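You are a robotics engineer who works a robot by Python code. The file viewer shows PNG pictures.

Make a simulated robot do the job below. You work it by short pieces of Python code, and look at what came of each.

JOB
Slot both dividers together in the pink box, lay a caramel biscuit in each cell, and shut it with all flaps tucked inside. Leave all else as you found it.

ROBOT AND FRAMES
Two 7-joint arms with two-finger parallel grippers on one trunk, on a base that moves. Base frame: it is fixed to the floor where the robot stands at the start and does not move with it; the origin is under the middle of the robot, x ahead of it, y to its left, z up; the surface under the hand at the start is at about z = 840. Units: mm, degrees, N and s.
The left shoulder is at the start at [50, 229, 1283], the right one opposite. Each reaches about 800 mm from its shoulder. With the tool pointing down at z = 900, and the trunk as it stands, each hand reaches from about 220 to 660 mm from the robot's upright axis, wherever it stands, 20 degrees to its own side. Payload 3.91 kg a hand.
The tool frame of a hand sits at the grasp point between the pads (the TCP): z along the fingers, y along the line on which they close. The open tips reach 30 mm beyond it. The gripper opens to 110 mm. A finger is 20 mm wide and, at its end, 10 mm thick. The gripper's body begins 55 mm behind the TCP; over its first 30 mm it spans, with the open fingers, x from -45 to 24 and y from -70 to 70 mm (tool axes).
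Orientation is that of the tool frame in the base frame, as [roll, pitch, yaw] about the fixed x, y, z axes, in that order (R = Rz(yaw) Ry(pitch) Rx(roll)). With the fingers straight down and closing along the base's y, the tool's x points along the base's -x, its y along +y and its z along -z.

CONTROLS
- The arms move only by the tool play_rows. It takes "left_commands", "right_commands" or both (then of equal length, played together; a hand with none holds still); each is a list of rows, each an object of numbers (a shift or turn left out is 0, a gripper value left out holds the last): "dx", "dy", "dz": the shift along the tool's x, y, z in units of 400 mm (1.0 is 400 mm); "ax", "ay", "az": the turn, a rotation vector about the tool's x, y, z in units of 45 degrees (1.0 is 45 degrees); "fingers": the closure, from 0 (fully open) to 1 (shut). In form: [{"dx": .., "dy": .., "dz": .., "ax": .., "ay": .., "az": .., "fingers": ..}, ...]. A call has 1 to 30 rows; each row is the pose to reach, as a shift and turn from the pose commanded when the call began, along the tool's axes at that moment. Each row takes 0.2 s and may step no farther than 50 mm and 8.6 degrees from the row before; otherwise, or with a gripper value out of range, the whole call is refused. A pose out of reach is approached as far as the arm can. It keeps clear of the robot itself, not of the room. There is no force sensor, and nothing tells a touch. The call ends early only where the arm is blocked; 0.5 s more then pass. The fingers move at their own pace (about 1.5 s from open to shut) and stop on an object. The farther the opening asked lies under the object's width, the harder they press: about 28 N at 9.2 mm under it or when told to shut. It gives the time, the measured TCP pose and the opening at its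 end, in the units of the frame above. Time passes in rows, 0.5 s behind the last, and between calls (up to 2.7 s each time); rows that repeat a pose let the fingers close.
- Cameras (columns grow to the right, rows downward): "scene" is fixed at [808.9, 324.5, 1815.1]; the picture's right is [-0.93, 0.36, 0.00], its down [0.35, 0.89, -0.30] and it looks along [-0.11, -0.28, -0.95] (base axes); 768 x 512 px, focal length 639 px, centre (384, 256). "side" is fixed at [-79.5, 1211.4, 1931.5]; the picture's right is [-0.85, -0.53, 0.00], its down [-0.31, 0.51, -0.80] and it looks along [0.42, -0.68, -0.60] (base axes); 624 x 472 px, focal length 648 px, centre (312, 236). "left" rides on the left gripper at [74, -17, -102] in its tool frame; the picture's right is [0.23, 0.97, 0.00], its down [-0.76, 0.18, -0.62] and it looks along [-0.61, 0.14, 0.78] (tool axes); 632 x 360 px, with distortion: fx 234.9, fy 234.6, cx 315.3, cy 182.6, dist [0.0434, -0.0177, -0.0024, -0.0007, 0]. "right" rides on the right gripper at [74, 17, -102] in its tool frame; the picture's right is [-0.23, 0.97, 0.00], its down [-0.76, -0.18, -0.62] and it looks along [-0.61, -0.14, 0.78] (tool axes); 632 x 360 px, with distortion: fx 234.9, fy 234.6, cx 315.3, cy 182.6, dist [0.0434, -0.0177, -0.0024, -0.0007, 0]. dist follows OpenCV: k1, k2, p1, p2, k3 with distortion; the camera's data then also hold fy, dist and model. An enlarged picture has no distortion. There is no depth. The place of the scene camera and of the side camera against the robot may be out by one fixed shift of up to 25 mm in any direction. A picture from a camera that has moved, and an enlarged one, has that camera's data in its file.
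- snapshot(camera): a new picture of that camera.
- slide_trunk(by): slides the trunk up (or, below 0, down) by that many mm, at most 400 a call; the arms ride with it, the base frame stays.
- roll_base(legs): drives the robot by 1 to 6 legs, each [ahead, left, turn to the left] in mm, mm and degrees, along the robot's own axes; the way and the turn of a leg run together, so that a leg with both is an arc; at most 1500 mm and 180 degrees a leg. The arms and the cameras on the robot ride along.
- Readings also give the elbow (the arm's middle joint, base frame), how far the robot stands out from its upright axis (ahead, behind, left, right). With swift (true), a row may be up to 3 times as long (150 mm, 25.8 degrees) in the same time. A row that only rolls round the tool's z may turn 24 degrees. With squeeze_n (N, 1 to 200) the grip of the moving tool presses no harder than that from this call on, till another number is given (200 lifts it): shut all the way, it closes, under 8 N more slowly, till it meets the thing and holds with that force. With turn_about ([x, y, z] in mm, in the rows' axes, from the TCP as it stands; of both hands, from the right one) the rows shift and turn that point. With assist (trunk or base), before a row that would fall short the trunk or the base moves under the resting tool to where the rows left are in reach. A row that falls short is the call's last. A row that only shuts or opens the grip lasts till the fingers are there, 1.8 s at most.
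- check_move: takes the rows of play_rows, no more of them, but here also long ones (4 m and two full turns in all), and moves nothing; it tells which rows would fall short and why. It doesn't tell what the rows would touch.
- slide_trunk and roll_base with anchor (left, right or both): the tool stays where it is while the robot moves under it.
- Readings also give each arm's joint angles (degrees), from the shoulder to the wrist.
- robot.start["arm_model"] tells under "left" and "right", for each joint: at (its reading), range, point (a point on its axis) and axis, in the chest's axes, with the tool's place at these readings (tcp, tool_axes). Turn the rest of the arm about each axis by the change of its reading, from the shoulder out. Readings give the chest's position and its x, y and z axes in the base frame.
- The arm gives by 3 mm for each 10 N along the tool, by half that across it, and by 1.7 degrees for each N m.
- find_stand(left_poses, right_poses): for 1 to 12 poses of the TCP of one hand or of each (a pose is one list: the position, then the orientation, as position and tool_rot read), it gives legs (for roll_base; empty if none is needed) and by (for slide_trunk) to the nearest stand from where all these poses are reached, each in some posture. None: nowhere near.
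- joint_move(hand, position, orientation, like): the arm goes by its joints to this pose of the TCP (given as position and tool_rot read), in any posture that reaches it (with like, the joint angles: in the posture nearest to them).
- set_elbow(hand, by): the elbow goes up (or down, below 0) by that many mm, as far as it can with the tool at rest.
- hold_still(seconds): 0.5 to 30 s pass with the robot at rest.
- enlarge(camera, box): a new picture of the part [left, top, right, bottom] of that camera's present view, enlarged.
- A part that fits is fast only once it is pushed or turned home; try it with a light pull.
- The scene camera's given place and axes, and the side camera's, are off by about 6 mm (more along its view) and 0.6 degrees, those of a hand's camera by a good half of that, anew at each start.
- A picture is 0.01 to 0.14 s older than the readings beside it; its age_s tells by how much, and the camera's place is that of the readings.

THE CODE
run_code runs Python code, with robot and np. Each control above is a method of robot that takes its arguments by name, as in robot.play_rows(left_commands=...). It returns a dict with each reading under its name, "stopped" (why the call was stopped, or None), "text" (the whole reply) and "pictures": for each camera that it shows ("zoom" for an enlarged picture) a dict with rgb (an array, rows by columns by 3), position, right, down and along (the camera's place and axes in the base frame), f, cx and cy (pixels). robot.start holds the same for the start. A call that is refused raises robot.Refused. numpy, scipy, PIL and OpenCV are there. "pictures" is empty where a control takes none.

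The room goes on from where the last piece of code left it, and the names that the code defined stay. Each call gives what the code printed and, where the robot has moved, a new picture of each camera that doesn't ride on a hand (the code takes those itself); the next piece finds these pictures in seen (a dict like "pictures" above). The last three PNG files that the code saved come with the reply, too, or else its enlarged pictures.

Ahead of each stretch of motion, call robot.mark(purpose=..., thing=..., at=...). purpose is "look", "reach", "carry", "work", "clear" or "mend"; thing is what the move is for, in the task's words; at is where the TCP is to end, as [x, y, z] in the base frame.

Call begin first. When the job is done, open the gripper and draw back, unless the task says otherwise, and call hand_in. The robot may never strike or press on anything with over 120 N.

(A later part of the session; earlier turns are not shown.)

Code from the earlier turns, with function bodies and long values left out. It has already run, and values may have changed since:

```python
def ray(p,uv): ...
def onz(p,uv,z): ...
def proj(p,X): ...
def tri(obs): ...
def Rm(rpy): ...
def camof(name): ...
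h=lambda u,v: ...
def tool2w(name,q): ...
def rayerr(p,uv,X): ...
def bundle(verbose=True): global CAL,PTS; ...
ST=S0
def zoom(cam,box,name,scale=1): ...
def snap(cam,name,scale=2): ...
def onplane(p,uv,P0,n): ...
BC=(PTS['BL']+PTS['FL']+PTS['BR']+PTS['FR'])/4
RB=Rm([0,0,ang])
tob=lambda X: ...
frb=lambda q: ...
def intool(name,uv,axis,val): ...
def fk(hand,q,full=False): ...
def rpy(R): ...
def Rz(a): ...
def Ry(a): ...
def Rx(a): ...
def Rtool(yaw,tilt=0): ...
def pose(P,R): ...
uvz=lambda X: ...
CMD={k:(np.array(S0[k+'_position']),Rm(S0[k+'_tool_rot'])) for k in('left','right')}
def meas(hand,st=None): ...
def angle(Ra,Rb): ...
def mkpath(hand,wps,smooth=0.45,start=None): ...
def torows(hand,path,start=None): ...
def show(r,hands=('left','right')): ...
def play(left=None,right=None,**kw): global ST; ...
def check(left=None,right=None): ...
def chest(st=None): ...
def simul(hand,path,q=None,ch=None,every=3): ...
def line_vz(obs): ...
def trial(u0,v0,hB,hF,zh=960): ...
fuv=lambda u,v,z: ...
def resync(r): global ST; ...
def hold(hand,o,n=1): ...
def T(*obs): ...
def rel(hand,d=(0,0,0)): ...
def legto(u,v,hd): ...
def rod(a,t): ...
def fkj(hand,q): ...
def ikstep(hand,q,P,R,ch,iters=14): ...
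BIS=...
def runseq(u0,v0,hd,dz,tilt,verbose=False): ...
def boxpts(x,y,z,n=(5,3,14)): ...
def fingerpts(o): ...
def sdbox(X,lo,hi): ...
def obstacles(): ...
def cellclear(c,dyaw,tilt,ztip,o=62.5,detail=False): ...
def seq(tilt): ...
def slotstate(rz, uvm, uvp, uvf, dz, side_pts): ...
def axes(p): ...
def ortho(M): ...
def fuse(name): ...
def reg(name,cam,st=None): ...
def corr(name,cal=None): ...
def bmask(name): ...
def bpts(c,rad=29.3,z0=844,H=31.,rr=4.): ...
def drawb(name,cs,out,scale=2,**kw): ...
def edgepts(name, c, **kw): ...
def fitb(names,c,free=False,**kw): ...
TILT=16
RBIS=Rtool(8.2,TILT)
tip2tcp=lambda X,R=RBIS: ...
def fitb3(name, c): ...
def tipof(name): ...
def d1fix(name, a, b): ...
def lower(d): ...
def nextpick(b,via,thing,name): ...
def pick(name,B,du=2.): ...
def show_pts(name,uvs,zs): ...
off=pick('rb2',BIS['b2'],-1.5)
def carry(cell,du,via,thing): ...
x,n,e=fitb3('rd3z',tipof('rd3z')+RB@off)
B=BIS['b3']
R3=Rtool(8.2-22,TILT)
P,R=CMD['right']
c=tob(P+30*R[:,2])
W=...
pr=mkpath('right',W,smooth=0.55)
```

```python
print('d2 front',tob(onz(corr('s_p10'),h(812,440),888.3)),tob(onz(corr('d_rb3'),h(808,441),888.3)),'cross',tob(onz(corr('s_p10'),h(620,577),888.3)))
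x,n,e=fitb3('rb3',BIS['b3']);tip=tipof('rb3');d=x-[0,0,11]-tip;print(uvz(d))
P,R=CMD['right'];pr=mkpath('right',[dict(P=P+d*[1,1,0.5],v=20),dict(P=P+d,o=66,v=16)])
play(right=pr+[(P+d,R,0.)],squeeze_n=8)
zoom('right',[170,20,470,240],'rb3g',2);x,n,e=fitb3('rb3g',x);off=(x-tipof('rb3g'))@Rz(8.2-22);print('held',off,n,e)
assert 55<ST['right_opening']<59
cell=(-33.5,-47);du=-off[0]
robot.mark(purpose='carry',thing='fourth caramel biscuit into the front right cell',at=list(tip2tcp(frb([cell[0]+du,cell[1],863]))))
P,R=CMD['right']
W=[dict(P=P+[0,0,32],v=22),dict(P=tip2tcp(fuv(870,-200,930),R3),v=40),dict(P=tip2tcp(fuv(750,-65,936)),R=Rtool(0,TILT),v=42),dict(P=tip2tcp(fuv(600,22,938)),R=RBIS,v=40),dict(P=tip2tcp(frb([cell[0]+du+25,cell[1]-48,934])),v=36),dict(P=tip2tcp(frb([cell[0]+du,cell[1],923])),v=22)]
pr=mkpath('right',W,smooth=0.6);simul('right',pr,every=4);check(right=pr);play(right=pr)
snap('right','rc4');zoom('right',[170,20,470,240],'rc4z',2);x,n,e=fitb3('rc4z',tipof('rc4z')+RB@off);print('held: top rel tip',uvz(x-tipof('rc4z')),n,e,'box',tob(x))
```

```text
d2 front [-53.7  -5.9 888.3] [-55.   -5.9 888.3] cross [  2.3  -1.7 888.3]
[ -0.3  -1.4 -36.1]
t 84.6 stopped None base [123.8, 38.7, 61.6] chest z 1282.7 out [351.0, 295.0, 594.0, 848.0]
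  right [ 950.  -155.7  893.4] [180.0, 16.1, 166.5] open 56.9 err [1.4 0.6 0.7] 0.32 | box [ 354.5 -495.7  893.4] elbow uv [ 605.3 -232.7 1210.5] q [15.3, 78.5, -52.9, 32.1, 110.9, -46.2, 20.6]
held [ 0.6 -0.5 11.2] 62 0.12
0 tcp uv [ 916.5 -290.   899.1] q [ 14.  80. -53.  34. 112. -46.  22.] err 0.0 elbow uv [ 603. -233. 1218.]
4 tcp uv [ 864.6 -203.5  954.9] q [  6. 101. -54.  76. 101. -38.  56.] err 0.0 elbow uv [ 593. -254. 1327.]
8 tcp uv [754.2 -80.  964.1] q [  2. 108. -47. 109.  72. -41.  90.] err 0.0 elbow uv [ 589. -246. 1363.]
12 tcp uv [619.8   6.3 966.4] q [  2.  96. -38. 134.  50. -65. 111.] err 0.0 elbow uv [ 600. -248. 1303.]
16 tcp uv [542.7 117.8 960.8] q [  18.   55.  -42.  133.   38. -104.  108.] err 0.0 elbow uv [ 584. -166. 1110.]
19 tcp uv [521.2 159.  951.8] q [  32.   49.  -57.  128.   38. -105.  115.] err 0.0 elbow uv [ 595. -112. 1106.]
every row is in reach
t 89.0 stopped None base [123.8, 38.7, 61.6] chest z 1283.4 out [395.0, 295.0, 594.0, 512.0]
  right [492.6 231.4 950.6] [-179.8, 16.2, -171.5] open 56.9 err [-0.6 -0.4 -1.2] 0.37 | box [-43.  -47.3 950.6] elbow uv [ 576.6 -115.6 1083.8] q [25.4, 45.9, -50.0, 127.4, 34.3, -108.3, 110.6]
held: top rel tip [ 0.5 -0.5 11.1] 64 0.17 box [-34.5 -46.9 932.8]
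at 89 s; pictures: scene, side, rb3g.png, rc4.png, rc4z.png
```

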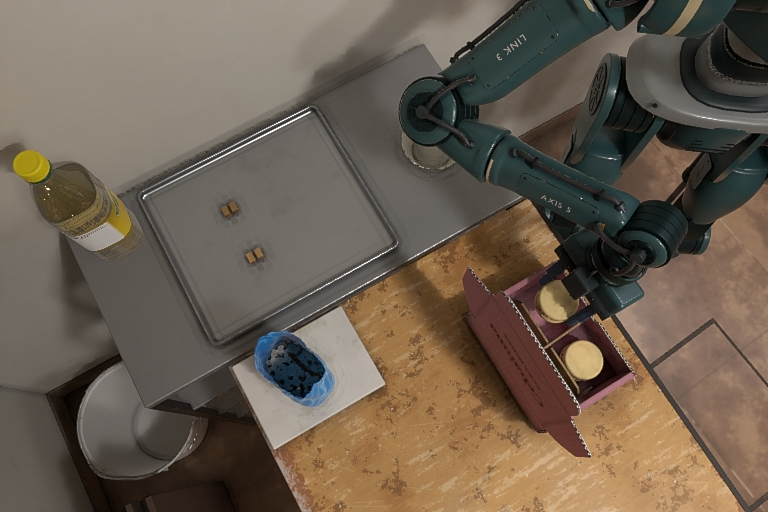

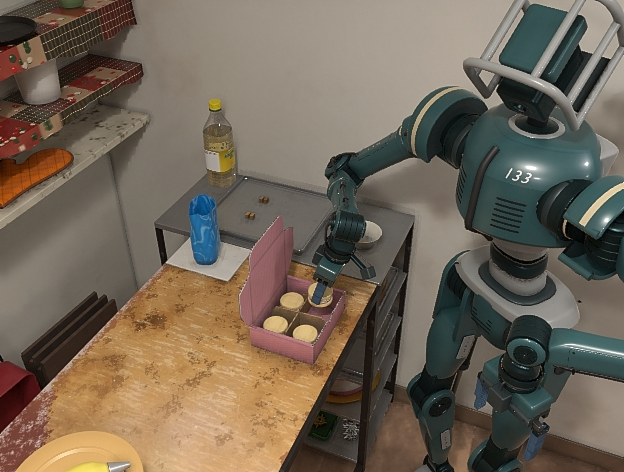

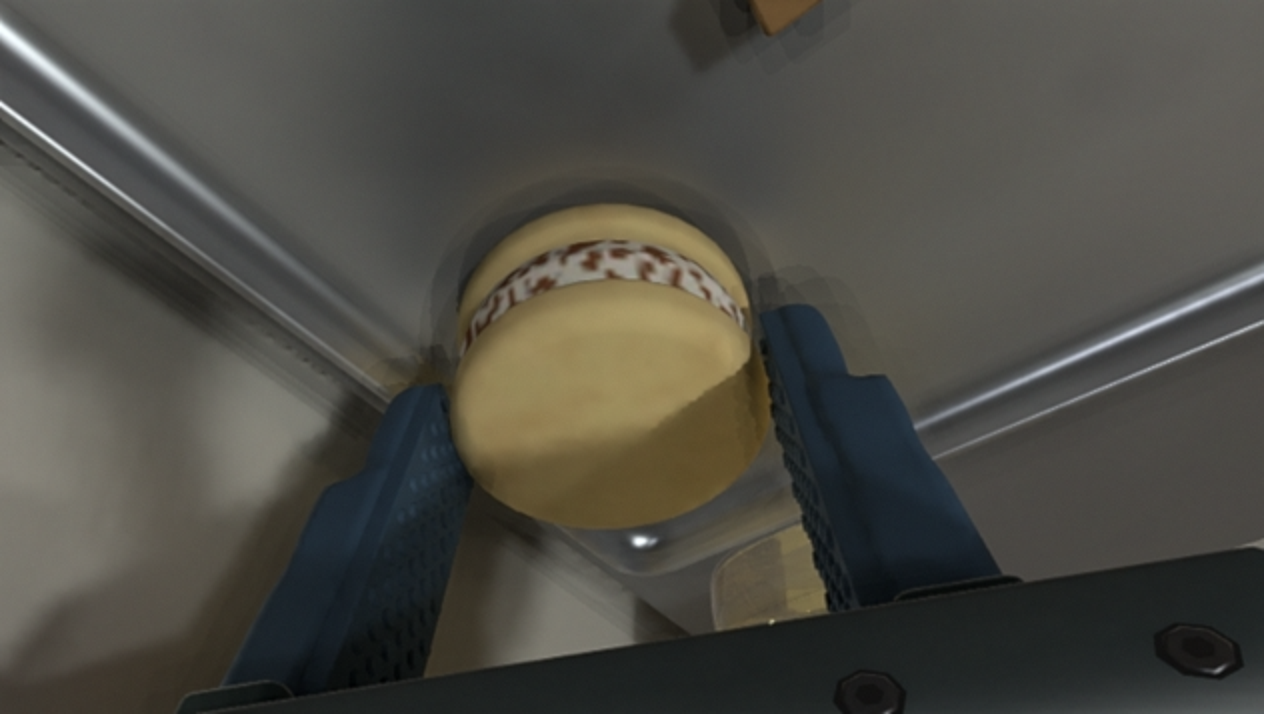

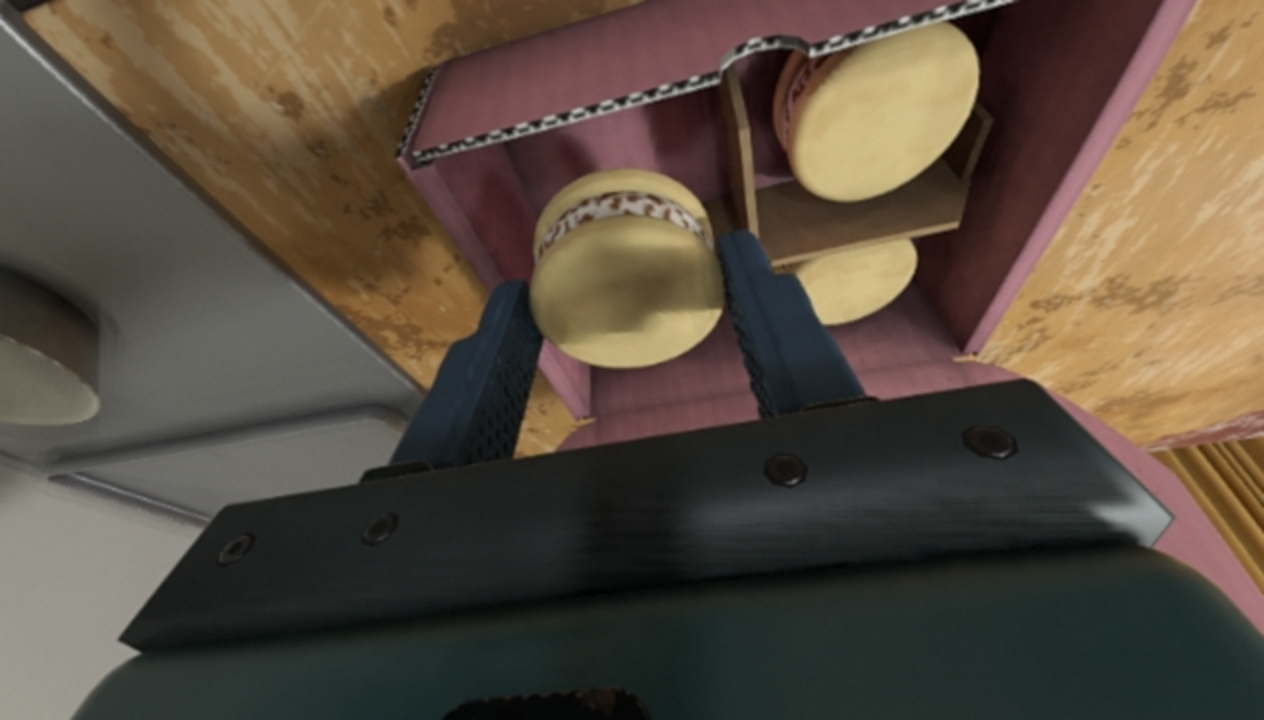

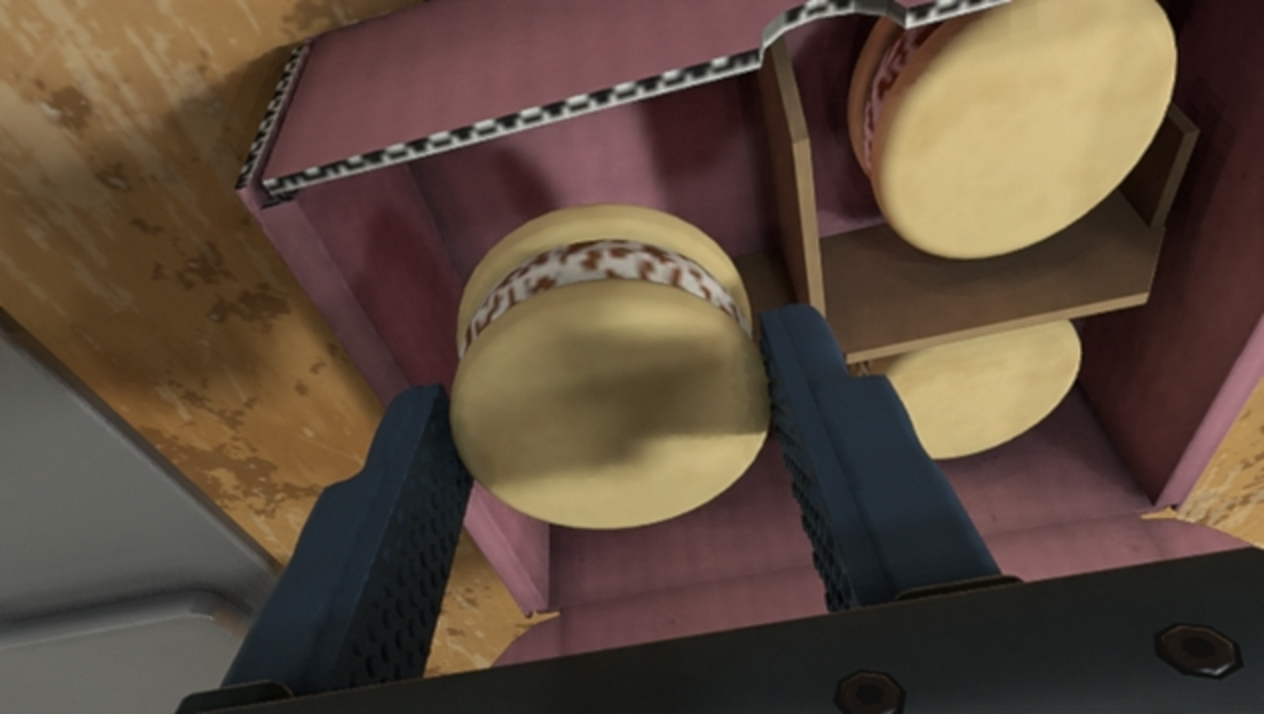

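```python
show_pts('rc4z',[(801,140),(817,300),(1147,298),(846,359)],(887,888.5,890))
show_pts('rc4z',[(292,205),(395,385),(237,188),(370,405),(760,60),(908,20),(1175,505)],(899,))
```

```text
887 [-55.2  -4.1 887. ] [-17.5  -1.6 887. ] [  2.3  72.7 887. ] [  2.3   5.1 887. ]
888.5 [-56.   -4.4 888.5] [-18.8  -1.9 888.5] [  0.7  71.6 888.5] [  0.8   4.7 888.5]
890 [-56.9  -4.7 890. ] [-20.   -2.2 890. ] [ -0.8  70.5 890. ] [ -0.7   4.3 890. ]
899 [-72.8 -93.1 899. ] [-29.3 -94.9 899. ] [ -77.9 -100.2  899. ] [ -25.2 -102.8  899. ] [-76.6 -12.2 899. ] [-76.8  10.  899. ] [ 74.8  97.4 899. ]
at 89 s; pictures: none, as the robot has not moved
```

```python
lower((1.0,0,-58))
zoom('right',[150,0,490,240],'rd4z',2)
x,n,e=fitb3('rd4z',tipof('rd4z')+RB@off);print('held: top rel tip',uvz(x-tipof('rd4z')),n,e,'box',tob(x))
zoom('side',[240,270,364,372],'d_d4',2)
```

```text
t 90.7 stopped None base [123.8, 38.6, 61.6] chest z 1283.5 out [395.0, 295.0, 594.0, 507.0]
  right [492.8 232.2 893.1] [179.9, 16.1, -171.7] open 56.9 err [-1.4  0.3 -0.7] 0.19 | box [-42.7 -46.5 893.1] elbow uv [ 562.5 -125.6 1072.1] q [20.8, 45.0, -53.3, 120.4, 27.7, -99.1, 109.5]
held: top rel tip [ 0.2 -0.3 11.4] 37 0.1 box [-34.5 -47.  875.7]
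at 91 s; pictures: scene, side, rd4z.png, d_d4.png
```

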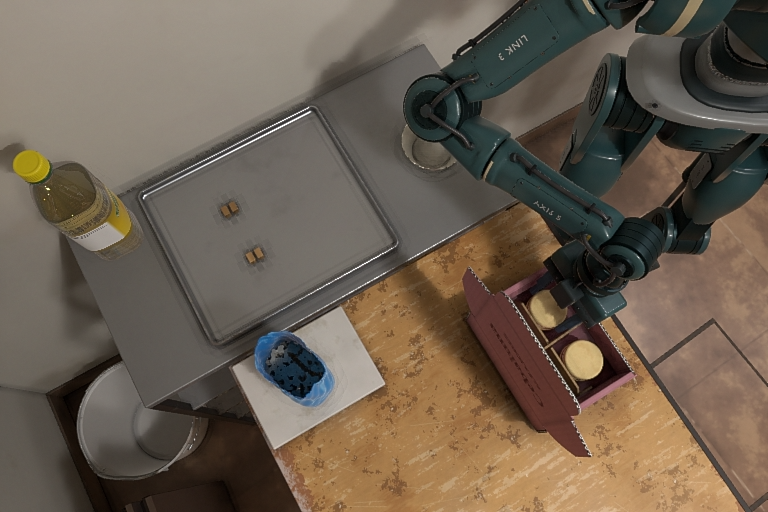

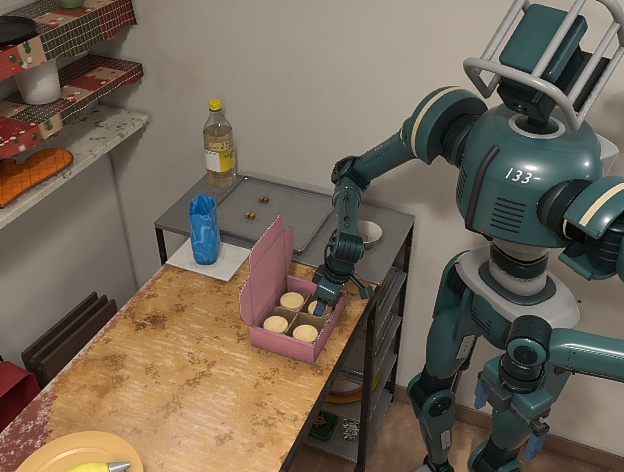

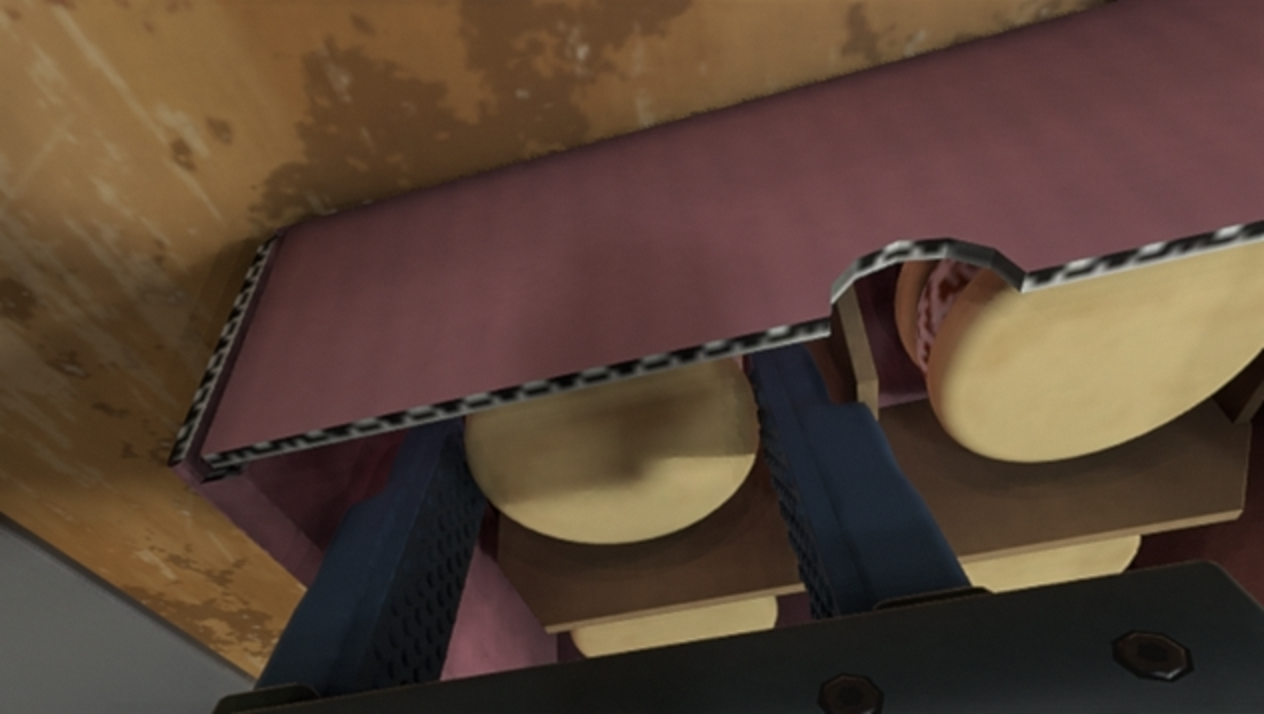

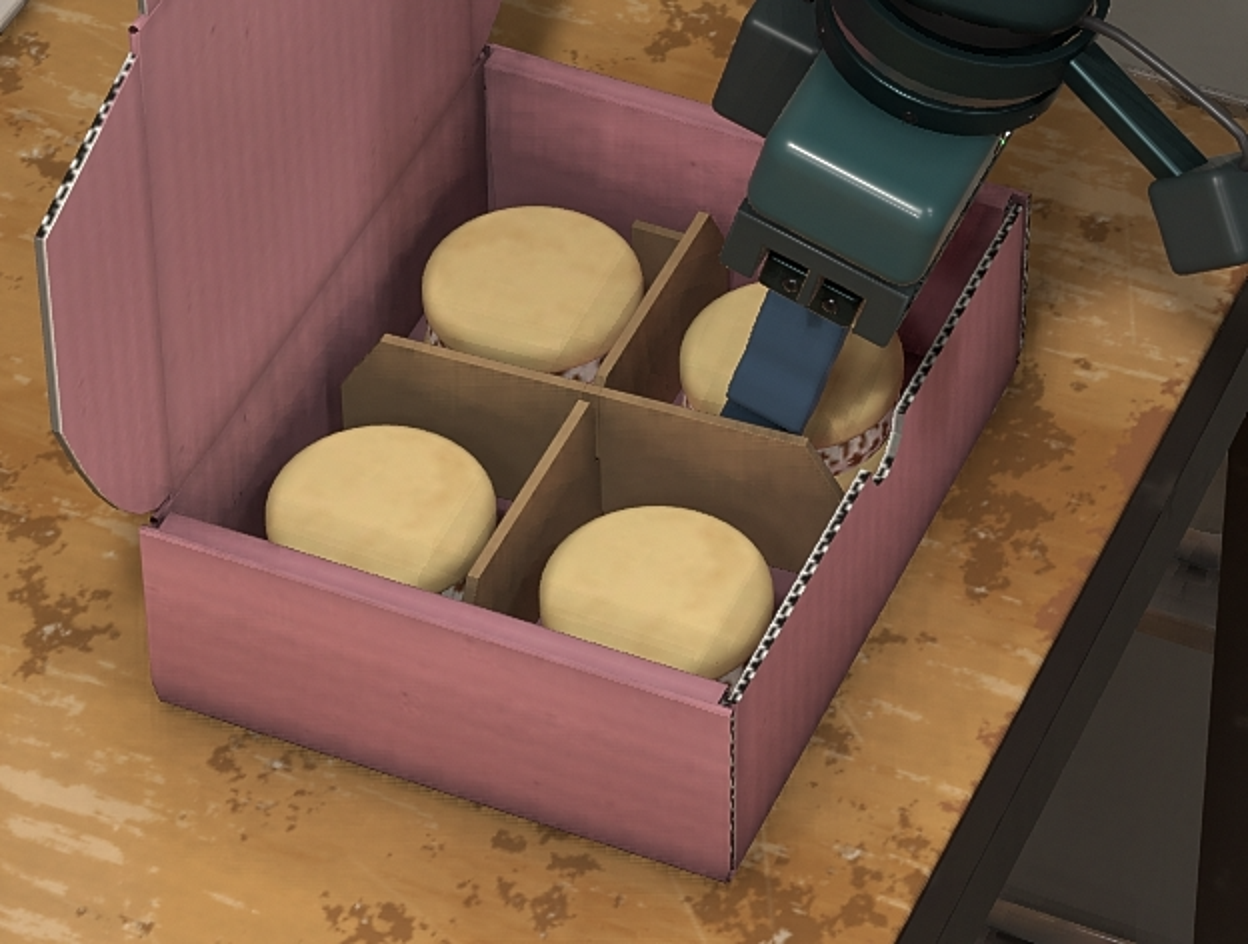

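```python
robot.mark(purpose='clear',thing='caramel biscuit in its cell',at=list(rel('right',(-10,-10,62))))
play(right=hold('right',61.3))
P,R=CMD['right']
play(right=mkpath('right',[dict(P=P+[0,0,22],v=14),dict(P=P+[0,0,48],v=26),dict(P=rel('right',(-8,-10,64)),v=26)]))
snap('right','re4');zoom('side',[232,205,364,372],'d_e4',2)
```

```text
t 91.2 stopped None base [123.8, 38.7, 61.6] chest z 1283.4 out [394.0, 295.0, 594.0, 507.0]
  right [492.8 232.2 893.2] [179.9, 16.1, -171.8] open 61.7 err [-1.4  0.3 -0.6] 0.14 | box [-42.7 -46.5 893.2] elbow uv [ 562.5 -125.6 1072.1] q [20.8, 45.0, -53.3, 120.4, 27.7, -99.1, 109.6]
t 92.7 stopped None base [123.8, 38.7, 61.6] chest z 1282.9 out [381.0, 295.0, 594.0, 517.0]
  right [486.3 219.7 957.6] [179.9, 16.1, -171.8] open 61.9 err [-1.4 -1.2 -0.2] 0.14 | box [-50.9 -58.  957.6] elbow uv [ 578.9 -125.9 1086.1] q [24.3, 47.2, -49.4, 130.7, 34.7, -109.4, 112.0]
at 93 s; pictures: scene, side, re4.png, d_e4.png
```

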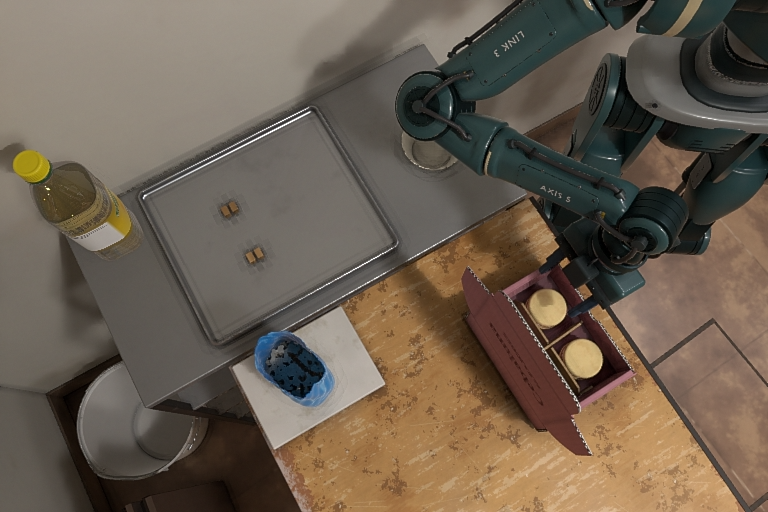

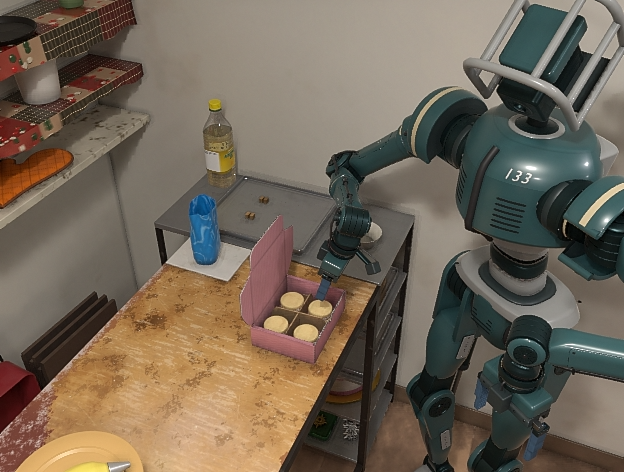

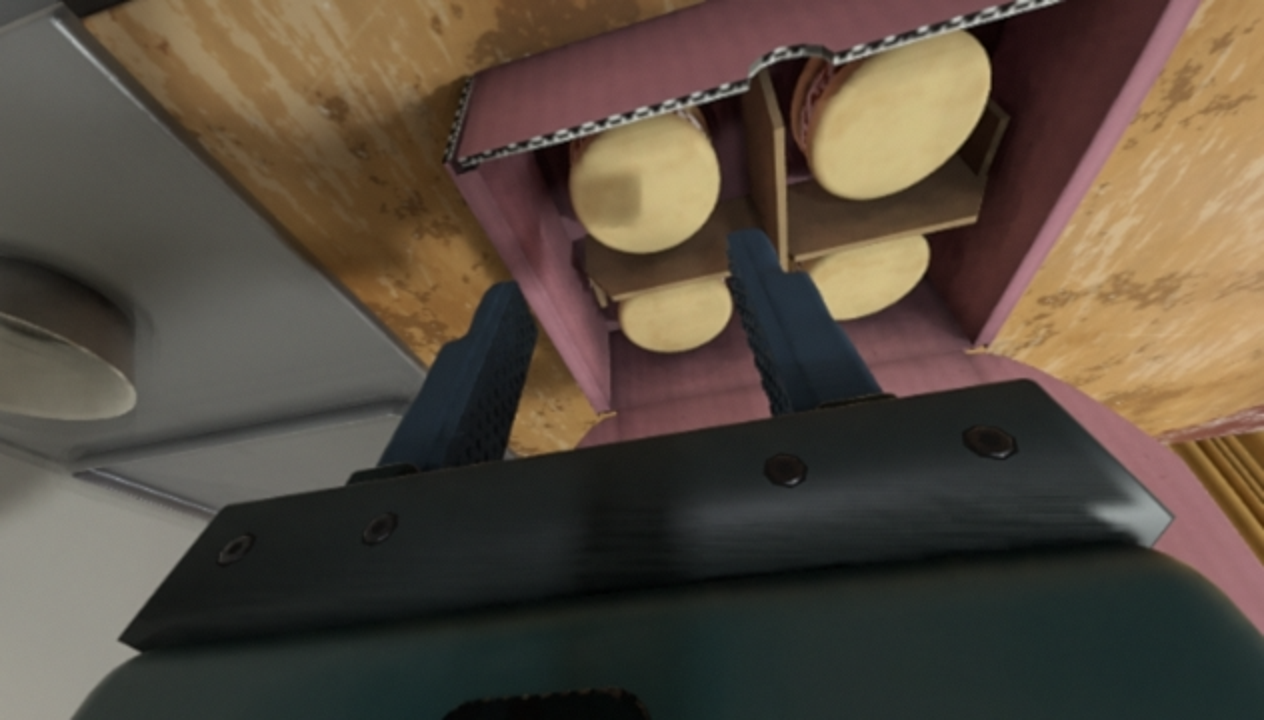

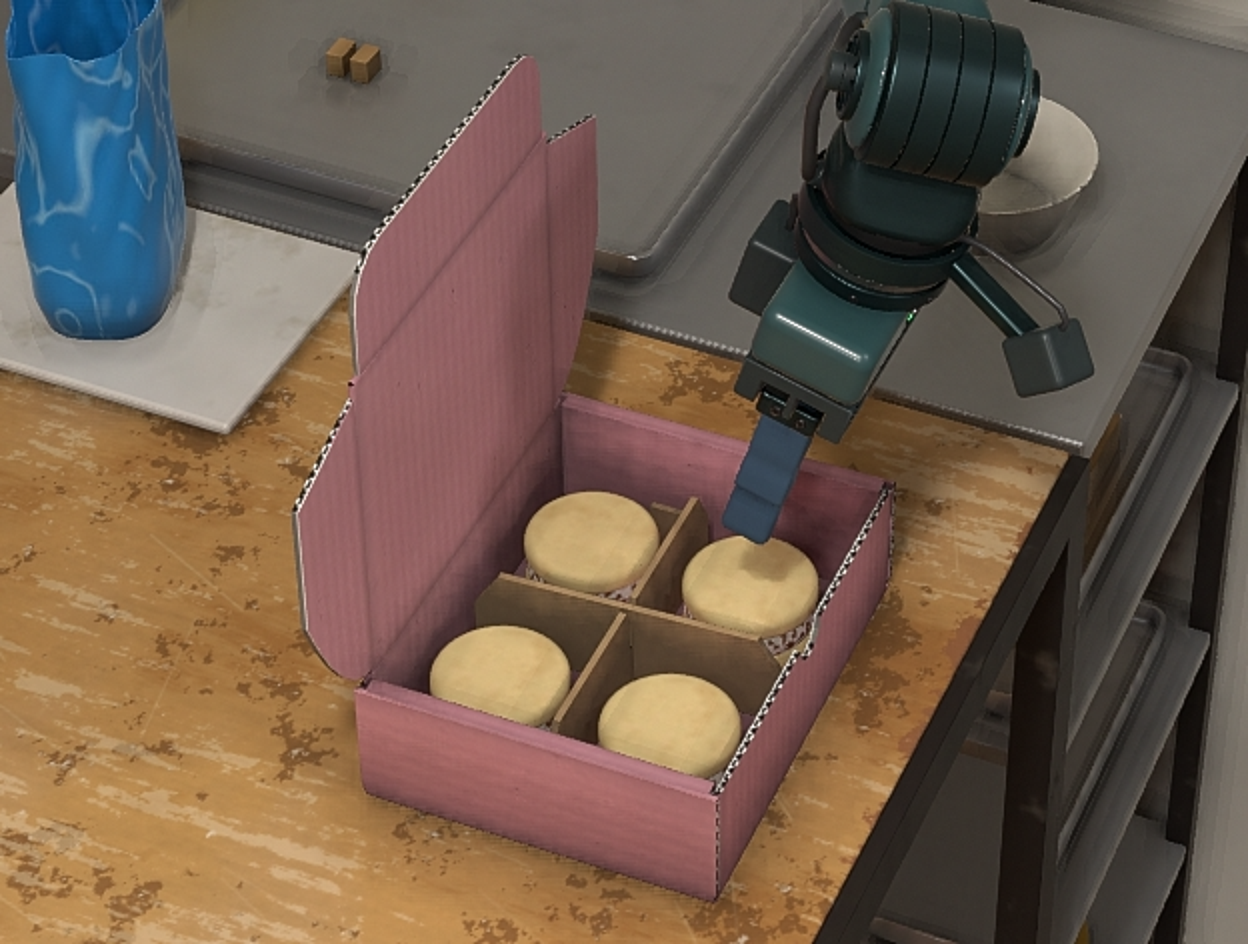

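```python
BC0,RB0=BC.copy(),RB.copy()
BX=dict(C=frb([0,-4.5,0]),R=RB.copy())
HU,HZ,LID,SW=75.5,899.5,147.5,87.3
def fb(q): return BX['C']+BX['R']@np.array(q,float)
def tb(X): return (np.array(X)-BX['C'])@BX['R']
def lidaxes(th):
    t=np.radians(th);return np.array([-np.cos(t),0,np.sin(t)]),np.array([-np.sin(t),0,-np.cos(t)])
EV=np.array([0,1.,0])
def mkpose(tip,z,x):
    R=np.array([x,np.cross(z,x),z]).T;return fb(tip-30*z),BX['R']@R
def sidepose(s,psi,th,rho=98,d=33,tau=30,back=0):
    e,n=lidaxes(th);p=np.radians(psi);f=s*EV*np.cos(p)+n*np.sin(p);t=np.radians(tau)
    z=-(e*np.cos(t)+f*np.sin(t));x=f*np.cos(t)-e*np.sin(t)
    return mkpose(np.array([HU,s*SW,HZ])+rho*e+d*f-back*z,z,x)
def frontpose(s,phi,th,r=30,v=60,back=0):
    e,n=lidaxes(th);p=np.radians(phi);g=e*np.cos(p)+n*np.sin(p)
    return mkpose(np.array([HU,s*(v+back),HZ])+LID*e+r*g,-s*EV,g)
def W(PR,**k): return dict(P=PR[0],R=PR[1],**k)
def ride(hand,u,v,hd):
    x,y,h0=ST['robot x, y, heading'];P,R=CMD[hand];dR=Rz(hd-h0);return fuv(u,v,0)+dR@(P-[x,y,0]),dR@R
for u0 in(70,110):
    print('=== u0',u0);ch=(fuv(u0,202,1283),Rz(8.2))
    st=ride('right',u0,202,8.2);print(uvz(st[0]),rpy(st[1]))
    ws=[W(frontpose(-1,0,90,back=70)),W(frontpose(-1,0,90))]+[W(frontpose(-1,a,90)) for a in np.arange(15,106,15)]+[W(frontpose(-1,105,90,back=95)),W(sidepose(-1,0,90,back=70)),W(sidepose(-1,0,90))]+[W(sidepose(-1,a,90)) for a in np.arange(15,91,15)]+[W(sidepose(-1,90,a)) for a in np.arange(80,29,-10)]
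    pr=mkpath('right',ws,start=st);simul('right',pr,ch=ch,every=5)
    st=ride('left',u0,202,8.2);print('left',uvz(st[0]),rpy(st[1]))
    ws=[W(sidepose(1,0,90,back=70)),W(sidepose(1,0,90))]+[W(sidepose(1,a,90)) for a in np.arange(15,91,15)]+[W(sidepose(1,90,a)) for a in np.arange(80,29,-10)]
    pl=mkpath('left',ws,start=st);simul('left',pl,ch=ch,every=5)
```

```text
=== u0 70
[403.3 -31.5 957.8] [180.   16.  134.8]
0 tcp uv [409.4 -29.6 960.9] q [  25.   47.  -47.  129.   38. -108.  111.] err 0.0 elbow uv [ 224. -245. 1088.]
5 tcp uv [ 487.9   -5.3 1000.6] q [ 28.  42. -27. 108.  72. -98. 103.] err 0.0 elbow uv [ 248. -227. 1082.]
10 tcp uv [ 567.3   19.3 1040.7] q [ 35.  30. -17.  79.  94. -96.  97.] err 0.0 elbow uv [ 292. -175. 1071.]
15 tcp uv [ 638.6   61.5 1076.7] q [ 43.  16.  -9.  51. 108. -93.  94.] err 0.0 elbow uv [ 339. -107. 1078.]
20 tcp uv [ 625.3  111.5 1073.4] q [ 38.  11.  -9.  60. 104. -88.  69.] err 0.0 elbow uv [ 325.  -84. 1057.]
25 tcp uv [ 612.2  111.5 1059.7] q [ 35.  10.  -7.  62. 102. -89.  32.] err 0.0 elbow uv [ 312.  -81. 1045.]
30 tcp uv [ 609.9  109.8 1041. ] q [ 34.   9.  -5.  60. 101. -90.  -8.] err 0.0 elbow uv [ 309.  -75. 1041.]
35 tcp uv [ 615.1   19.  1047. ] q [  43.   19.   -7.   49.   99. -103.  -26.] err 0.0 elbow uv [ 337. -124. 1083.]
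40 tcp uv [ 626.7   24.9 1064.9] q [  53.   21.  -20.   54.   87. -105.  -46.] err 0.0 elbow uv [ 364. -133. 1122.]
45 tcp uv [ 638.1   31.7 1080.8] q [  57.   24.  -30.   69.   73. -101.  -61.] err 0.0 elbow uv [ 370. -143. 1140.]
50 tcp uv [ 621.8   69.8 1023.5] q [ 44.  24. -32.  85.  60. -89. -37.] err 0.0 elbow uv [ 332. -142. 1088.]
55 tcp uv [ 598.4   89.2 1023.5] q [ 36.  21. -33. 102.  35. -90.   8.] err 0.0 elbow uv [ 305. -126. 1054.]
60 tcp uv [ 579.4  114.1 1017.7] q [ 31.  12. -39. 108.   7. -96.  41.] err 0.0 elbow uv [ 290.  -81. 1029.]
65 tcp uv [520.2 114.2 957.8] q [  7.  23. -53. 112. -46. -61.  71.] err 0.0 elbow uv [ 168. -132.  995.]
68 tcp uv [507.7 114.2 919.9] q [  4.  22. -57.  96. -81. -57. 102.] err 0.0 elbow uv [ 151. -126.  990.]
left [ 373.6  500.6 1032. ] [-179.9    0.1 -171.9]
0 tcp uv [ 381.8  496.7 1033.6] q [  80.   80.  -93.  134. -101.   81. -127.] err 0.0 elbow uv [ 194.  732. 1269.]
5 tcp uv [ 485.5  446.3 1053.9] q [ 105.   64. -116.  119.  -90.   62. -162.] err 9.5 elbow uv [ 271.  701. 1313.]
10 tcp uv [ 590.5  395.4 1074.6] q [ 117.   43. -137.  113. -106.   31. -162.] err 93.2 elbow uv [ 335.  634. 1377.]
15 tcp uv [ 633.5  336.1 1023.6] q [ 106.   34. -137.  100. -118.   15. -162.] err 91.4 elbow uv [ 380.  591. 1343.]
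20 tcp uv [ 606.1  323.2 1023.5] q [ 106.   34. -130.   98.  -90.   29. -162.] err 1.4 elbow uv [ 379.  592. 1344.]
25 tcp uv [ 592.1  296.3 1023.5] q [ 105.   25. -127.  104. -119.   49.  -95.] err 0.0 elbow uv [ 401.  548. 1347.]
30 tcp uv [539.  288.8 986.2] q [  99.   11. -137.  115. -154.   78.  -46.] err 21.2 elbow uv [ 425.  477. 1316.]
35 tcp uv [507.7 288.8 919.9] q [  82.   -4. -137.  101. -154.  105.  -35.] err 107.2 elbow uv [ 424.  398. 1226.]
=== u0 110
[443.3 -31.5 957.8] [180.   16.  134.8]
0 tcp uv [448.4 -29.6 960.9] q [  24.   47.  -47.  130.   38. -108.  112.] err 0.0 elbow uv [ 263. -246. 1088.]
5 tcp uv [ 513.5   -5.3 1000.6] q [ 26.  43. -26. 111.  73. -97. 105.] err 0.0 elbow uv [ 277. -233. 1083.]
10 tcp uv [ 579.4   19.3 1040.7] q [ 30.  32. -15.  86.  96. -94. 100.] err 0.0 elbow uv [ 308. -188. 1063.]
15 tcp uv [ 638.6   61.5 1076.7] q [ 34.  19.  -9.  67. 110. -90.  99.] err 0.0 elbow uv [ 340. -123. 1048.]
20 tcp uv [ 625.3  111.5 1073.4] q [ 30.  14.  -9.  73. 106. -86.  74.] err 0.0 elbow uv [ 328.  -97. 1031.]
25 tcp uv [ 612.2  111.5 1059.7] q [ 27.  12.  -6.  75. 103. -87.  36.] err 0.0 elbow uv [ 314.  -90. 1021.]
30 tcp uv [ 609.9  109.8 1041. ] q [ 26.  11.  -4.  73. 101. -89.  -3.] err 0.0 elbow uv [ 310.  -82. 1017.]
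35 tcp uv [ 615.1   19.  1047. ] q [  33.   20.   -4.   65.  102. -102.  -19.] err 0.0 elbow uv [ 337. -134. 1051.]
40 tcp uv [ 626.7   24.9 1064.9] q [  44.   25.  -17.   70.   90. -105.  -39.] err 0.0 elbow uv [ 371. -151. 1092.]
45 tcp uv [ 638.1   31.7 1080.8] q [  50.   27.  -28.   82.   75. -103.  -54.] err 0.0 elbow uv [ 385. -162. 1117.]
50 tcp uv [ 621.8   69.8 1023.5] q [ 38.  26. -29.  96.  60. -91. -32.] err 0.0 elbow uv [ 347. -156. 1071.]
55 tcp uv [ 598.4   89.2 1023.5] q [ 30.  22. -31. 112.  33. -93.  10.] err 0.0 elbow uv [ 321. -132. 1039.]
60 tcp uv [ 579.4  114.1 1017.7] q [  26.   13.  -39.  116.    3. -100.   42.] err 0.1 elbow uv [ 306.  -84. 1015.]
65 tcp uv [520.2 114.2 957.8] q [  3.  25. -56. 117. -51. -64.  73.] err 0.0 elbow uv [ 184. -143.  996.]
68 tcp uv [507.7 114.2 919.9] q [  0.  24. -61. 101. -84. -61. 102.] err 0.0 elbow uv [ 171. -138.  993.]
left [ 413.6  500.6 1032. ] [-179.9    0.1 -171.9]
0 tcp uv [ 420.5  496.7 1033.6] q [  80.   80.  -93.  134. -101.   81. -127.] err 0.0 elbow uv [ 233.  733. 1269.]
5 tcp uv [ 508.6  446.3 1053.9] q [ 107.   66. -118.  122.  -90.   62. -162.] err 5.9 elbow uv [ 300.  706. 1315.]
10 tcp uv [ 597.8  395.4 1074.6] q [ 119.   46. -137.  118. -106.   33. -162.] err 85.3 elbow uv [ 364.  645. 1377.]
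15 tcp uv [ 633.5  336.1 1023.6] q [ 108.   36. -137.  107. -118.   18. -162.] err 80.6 elbow uv [ 410.  604. 1348.]
20 tcp uv [ 606.1  323.2 1023.5] q [ 112.   35. -137.  107. -100.   25. -149.] err 0.1 elbow uv [ 410.  596. 1366.]
25 tcp uv [ 592.1  296.3 1023.5] q [ 105.   28. -126.  113. -124.   54.  -88.] err 0.0 elbow uv [ 436.  561. 1344.]
30 tcp uv [539.  288.8 986.2] q [  98.    9. -137.  122. -154.   86.  -42.] err 22.3 elbow uv [ 467.  468. 1310.]
35 tcp uv [507.7 288.8 919.9] q [  83.   -3. -137.  107. -154.  105.  -34.] err 111.8 elbow uv [ 465.  402. 1229.]
at 93 s; pictures: none, as the robot has not moved
```

```python
robot.mark(purpose='reach',thing='front flap of the pink box lid',at=list(frontpose(-1,0,90)[0]))
leg=legto(85,202,8.2);print(leg)
r=robot.roll_base(legs=[leg]);resync(r);print(uvz(r['robot x, y, heading'][:2]+[0]))
zoom('scene',[455,255,583,340],'s_f1',2);zoom('scene',[520,360,648,460],'s_f2',2);zoom('scene',[505,255,640,415],'s_f3',2)
```

```text
[44.602410654636536, 188.1150736763171, -53.400000000000006]
t 95.6 stopped None base [54.6, 216.9, 8.1] chest z 1282.7 out [381.0, 295.0, 593.0, 517.0]
  left [ 315.4  551.6 1031.7] [-179.9, 0.0, -172.1] open 110.0 err [0. 0. 0.] 0.0 | box [-172.7  294.9 1031.7] elbow uv [ 205.7  734.9 1267.4] q [79.8, 80.6, -93.4, 135.0, -100.8, 81.7, -124.8]
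  right [415.8  30.1 956.9] [-180.0, 16.0, 134.7] open 61.9 err [0. 0. 0.] 0.0 | box [-147.7 -235.5  956.9] elbow uv [ 237.1 -245.2 1084.1] q [24.3, 47.2, -49.5, 130.7, 34.7, -109.4, 112.0]
[ 85.  206.9   0. ]
at 96 s; pictures: scene, side, s_f1.png, s_f2.png, s_f3.png
```

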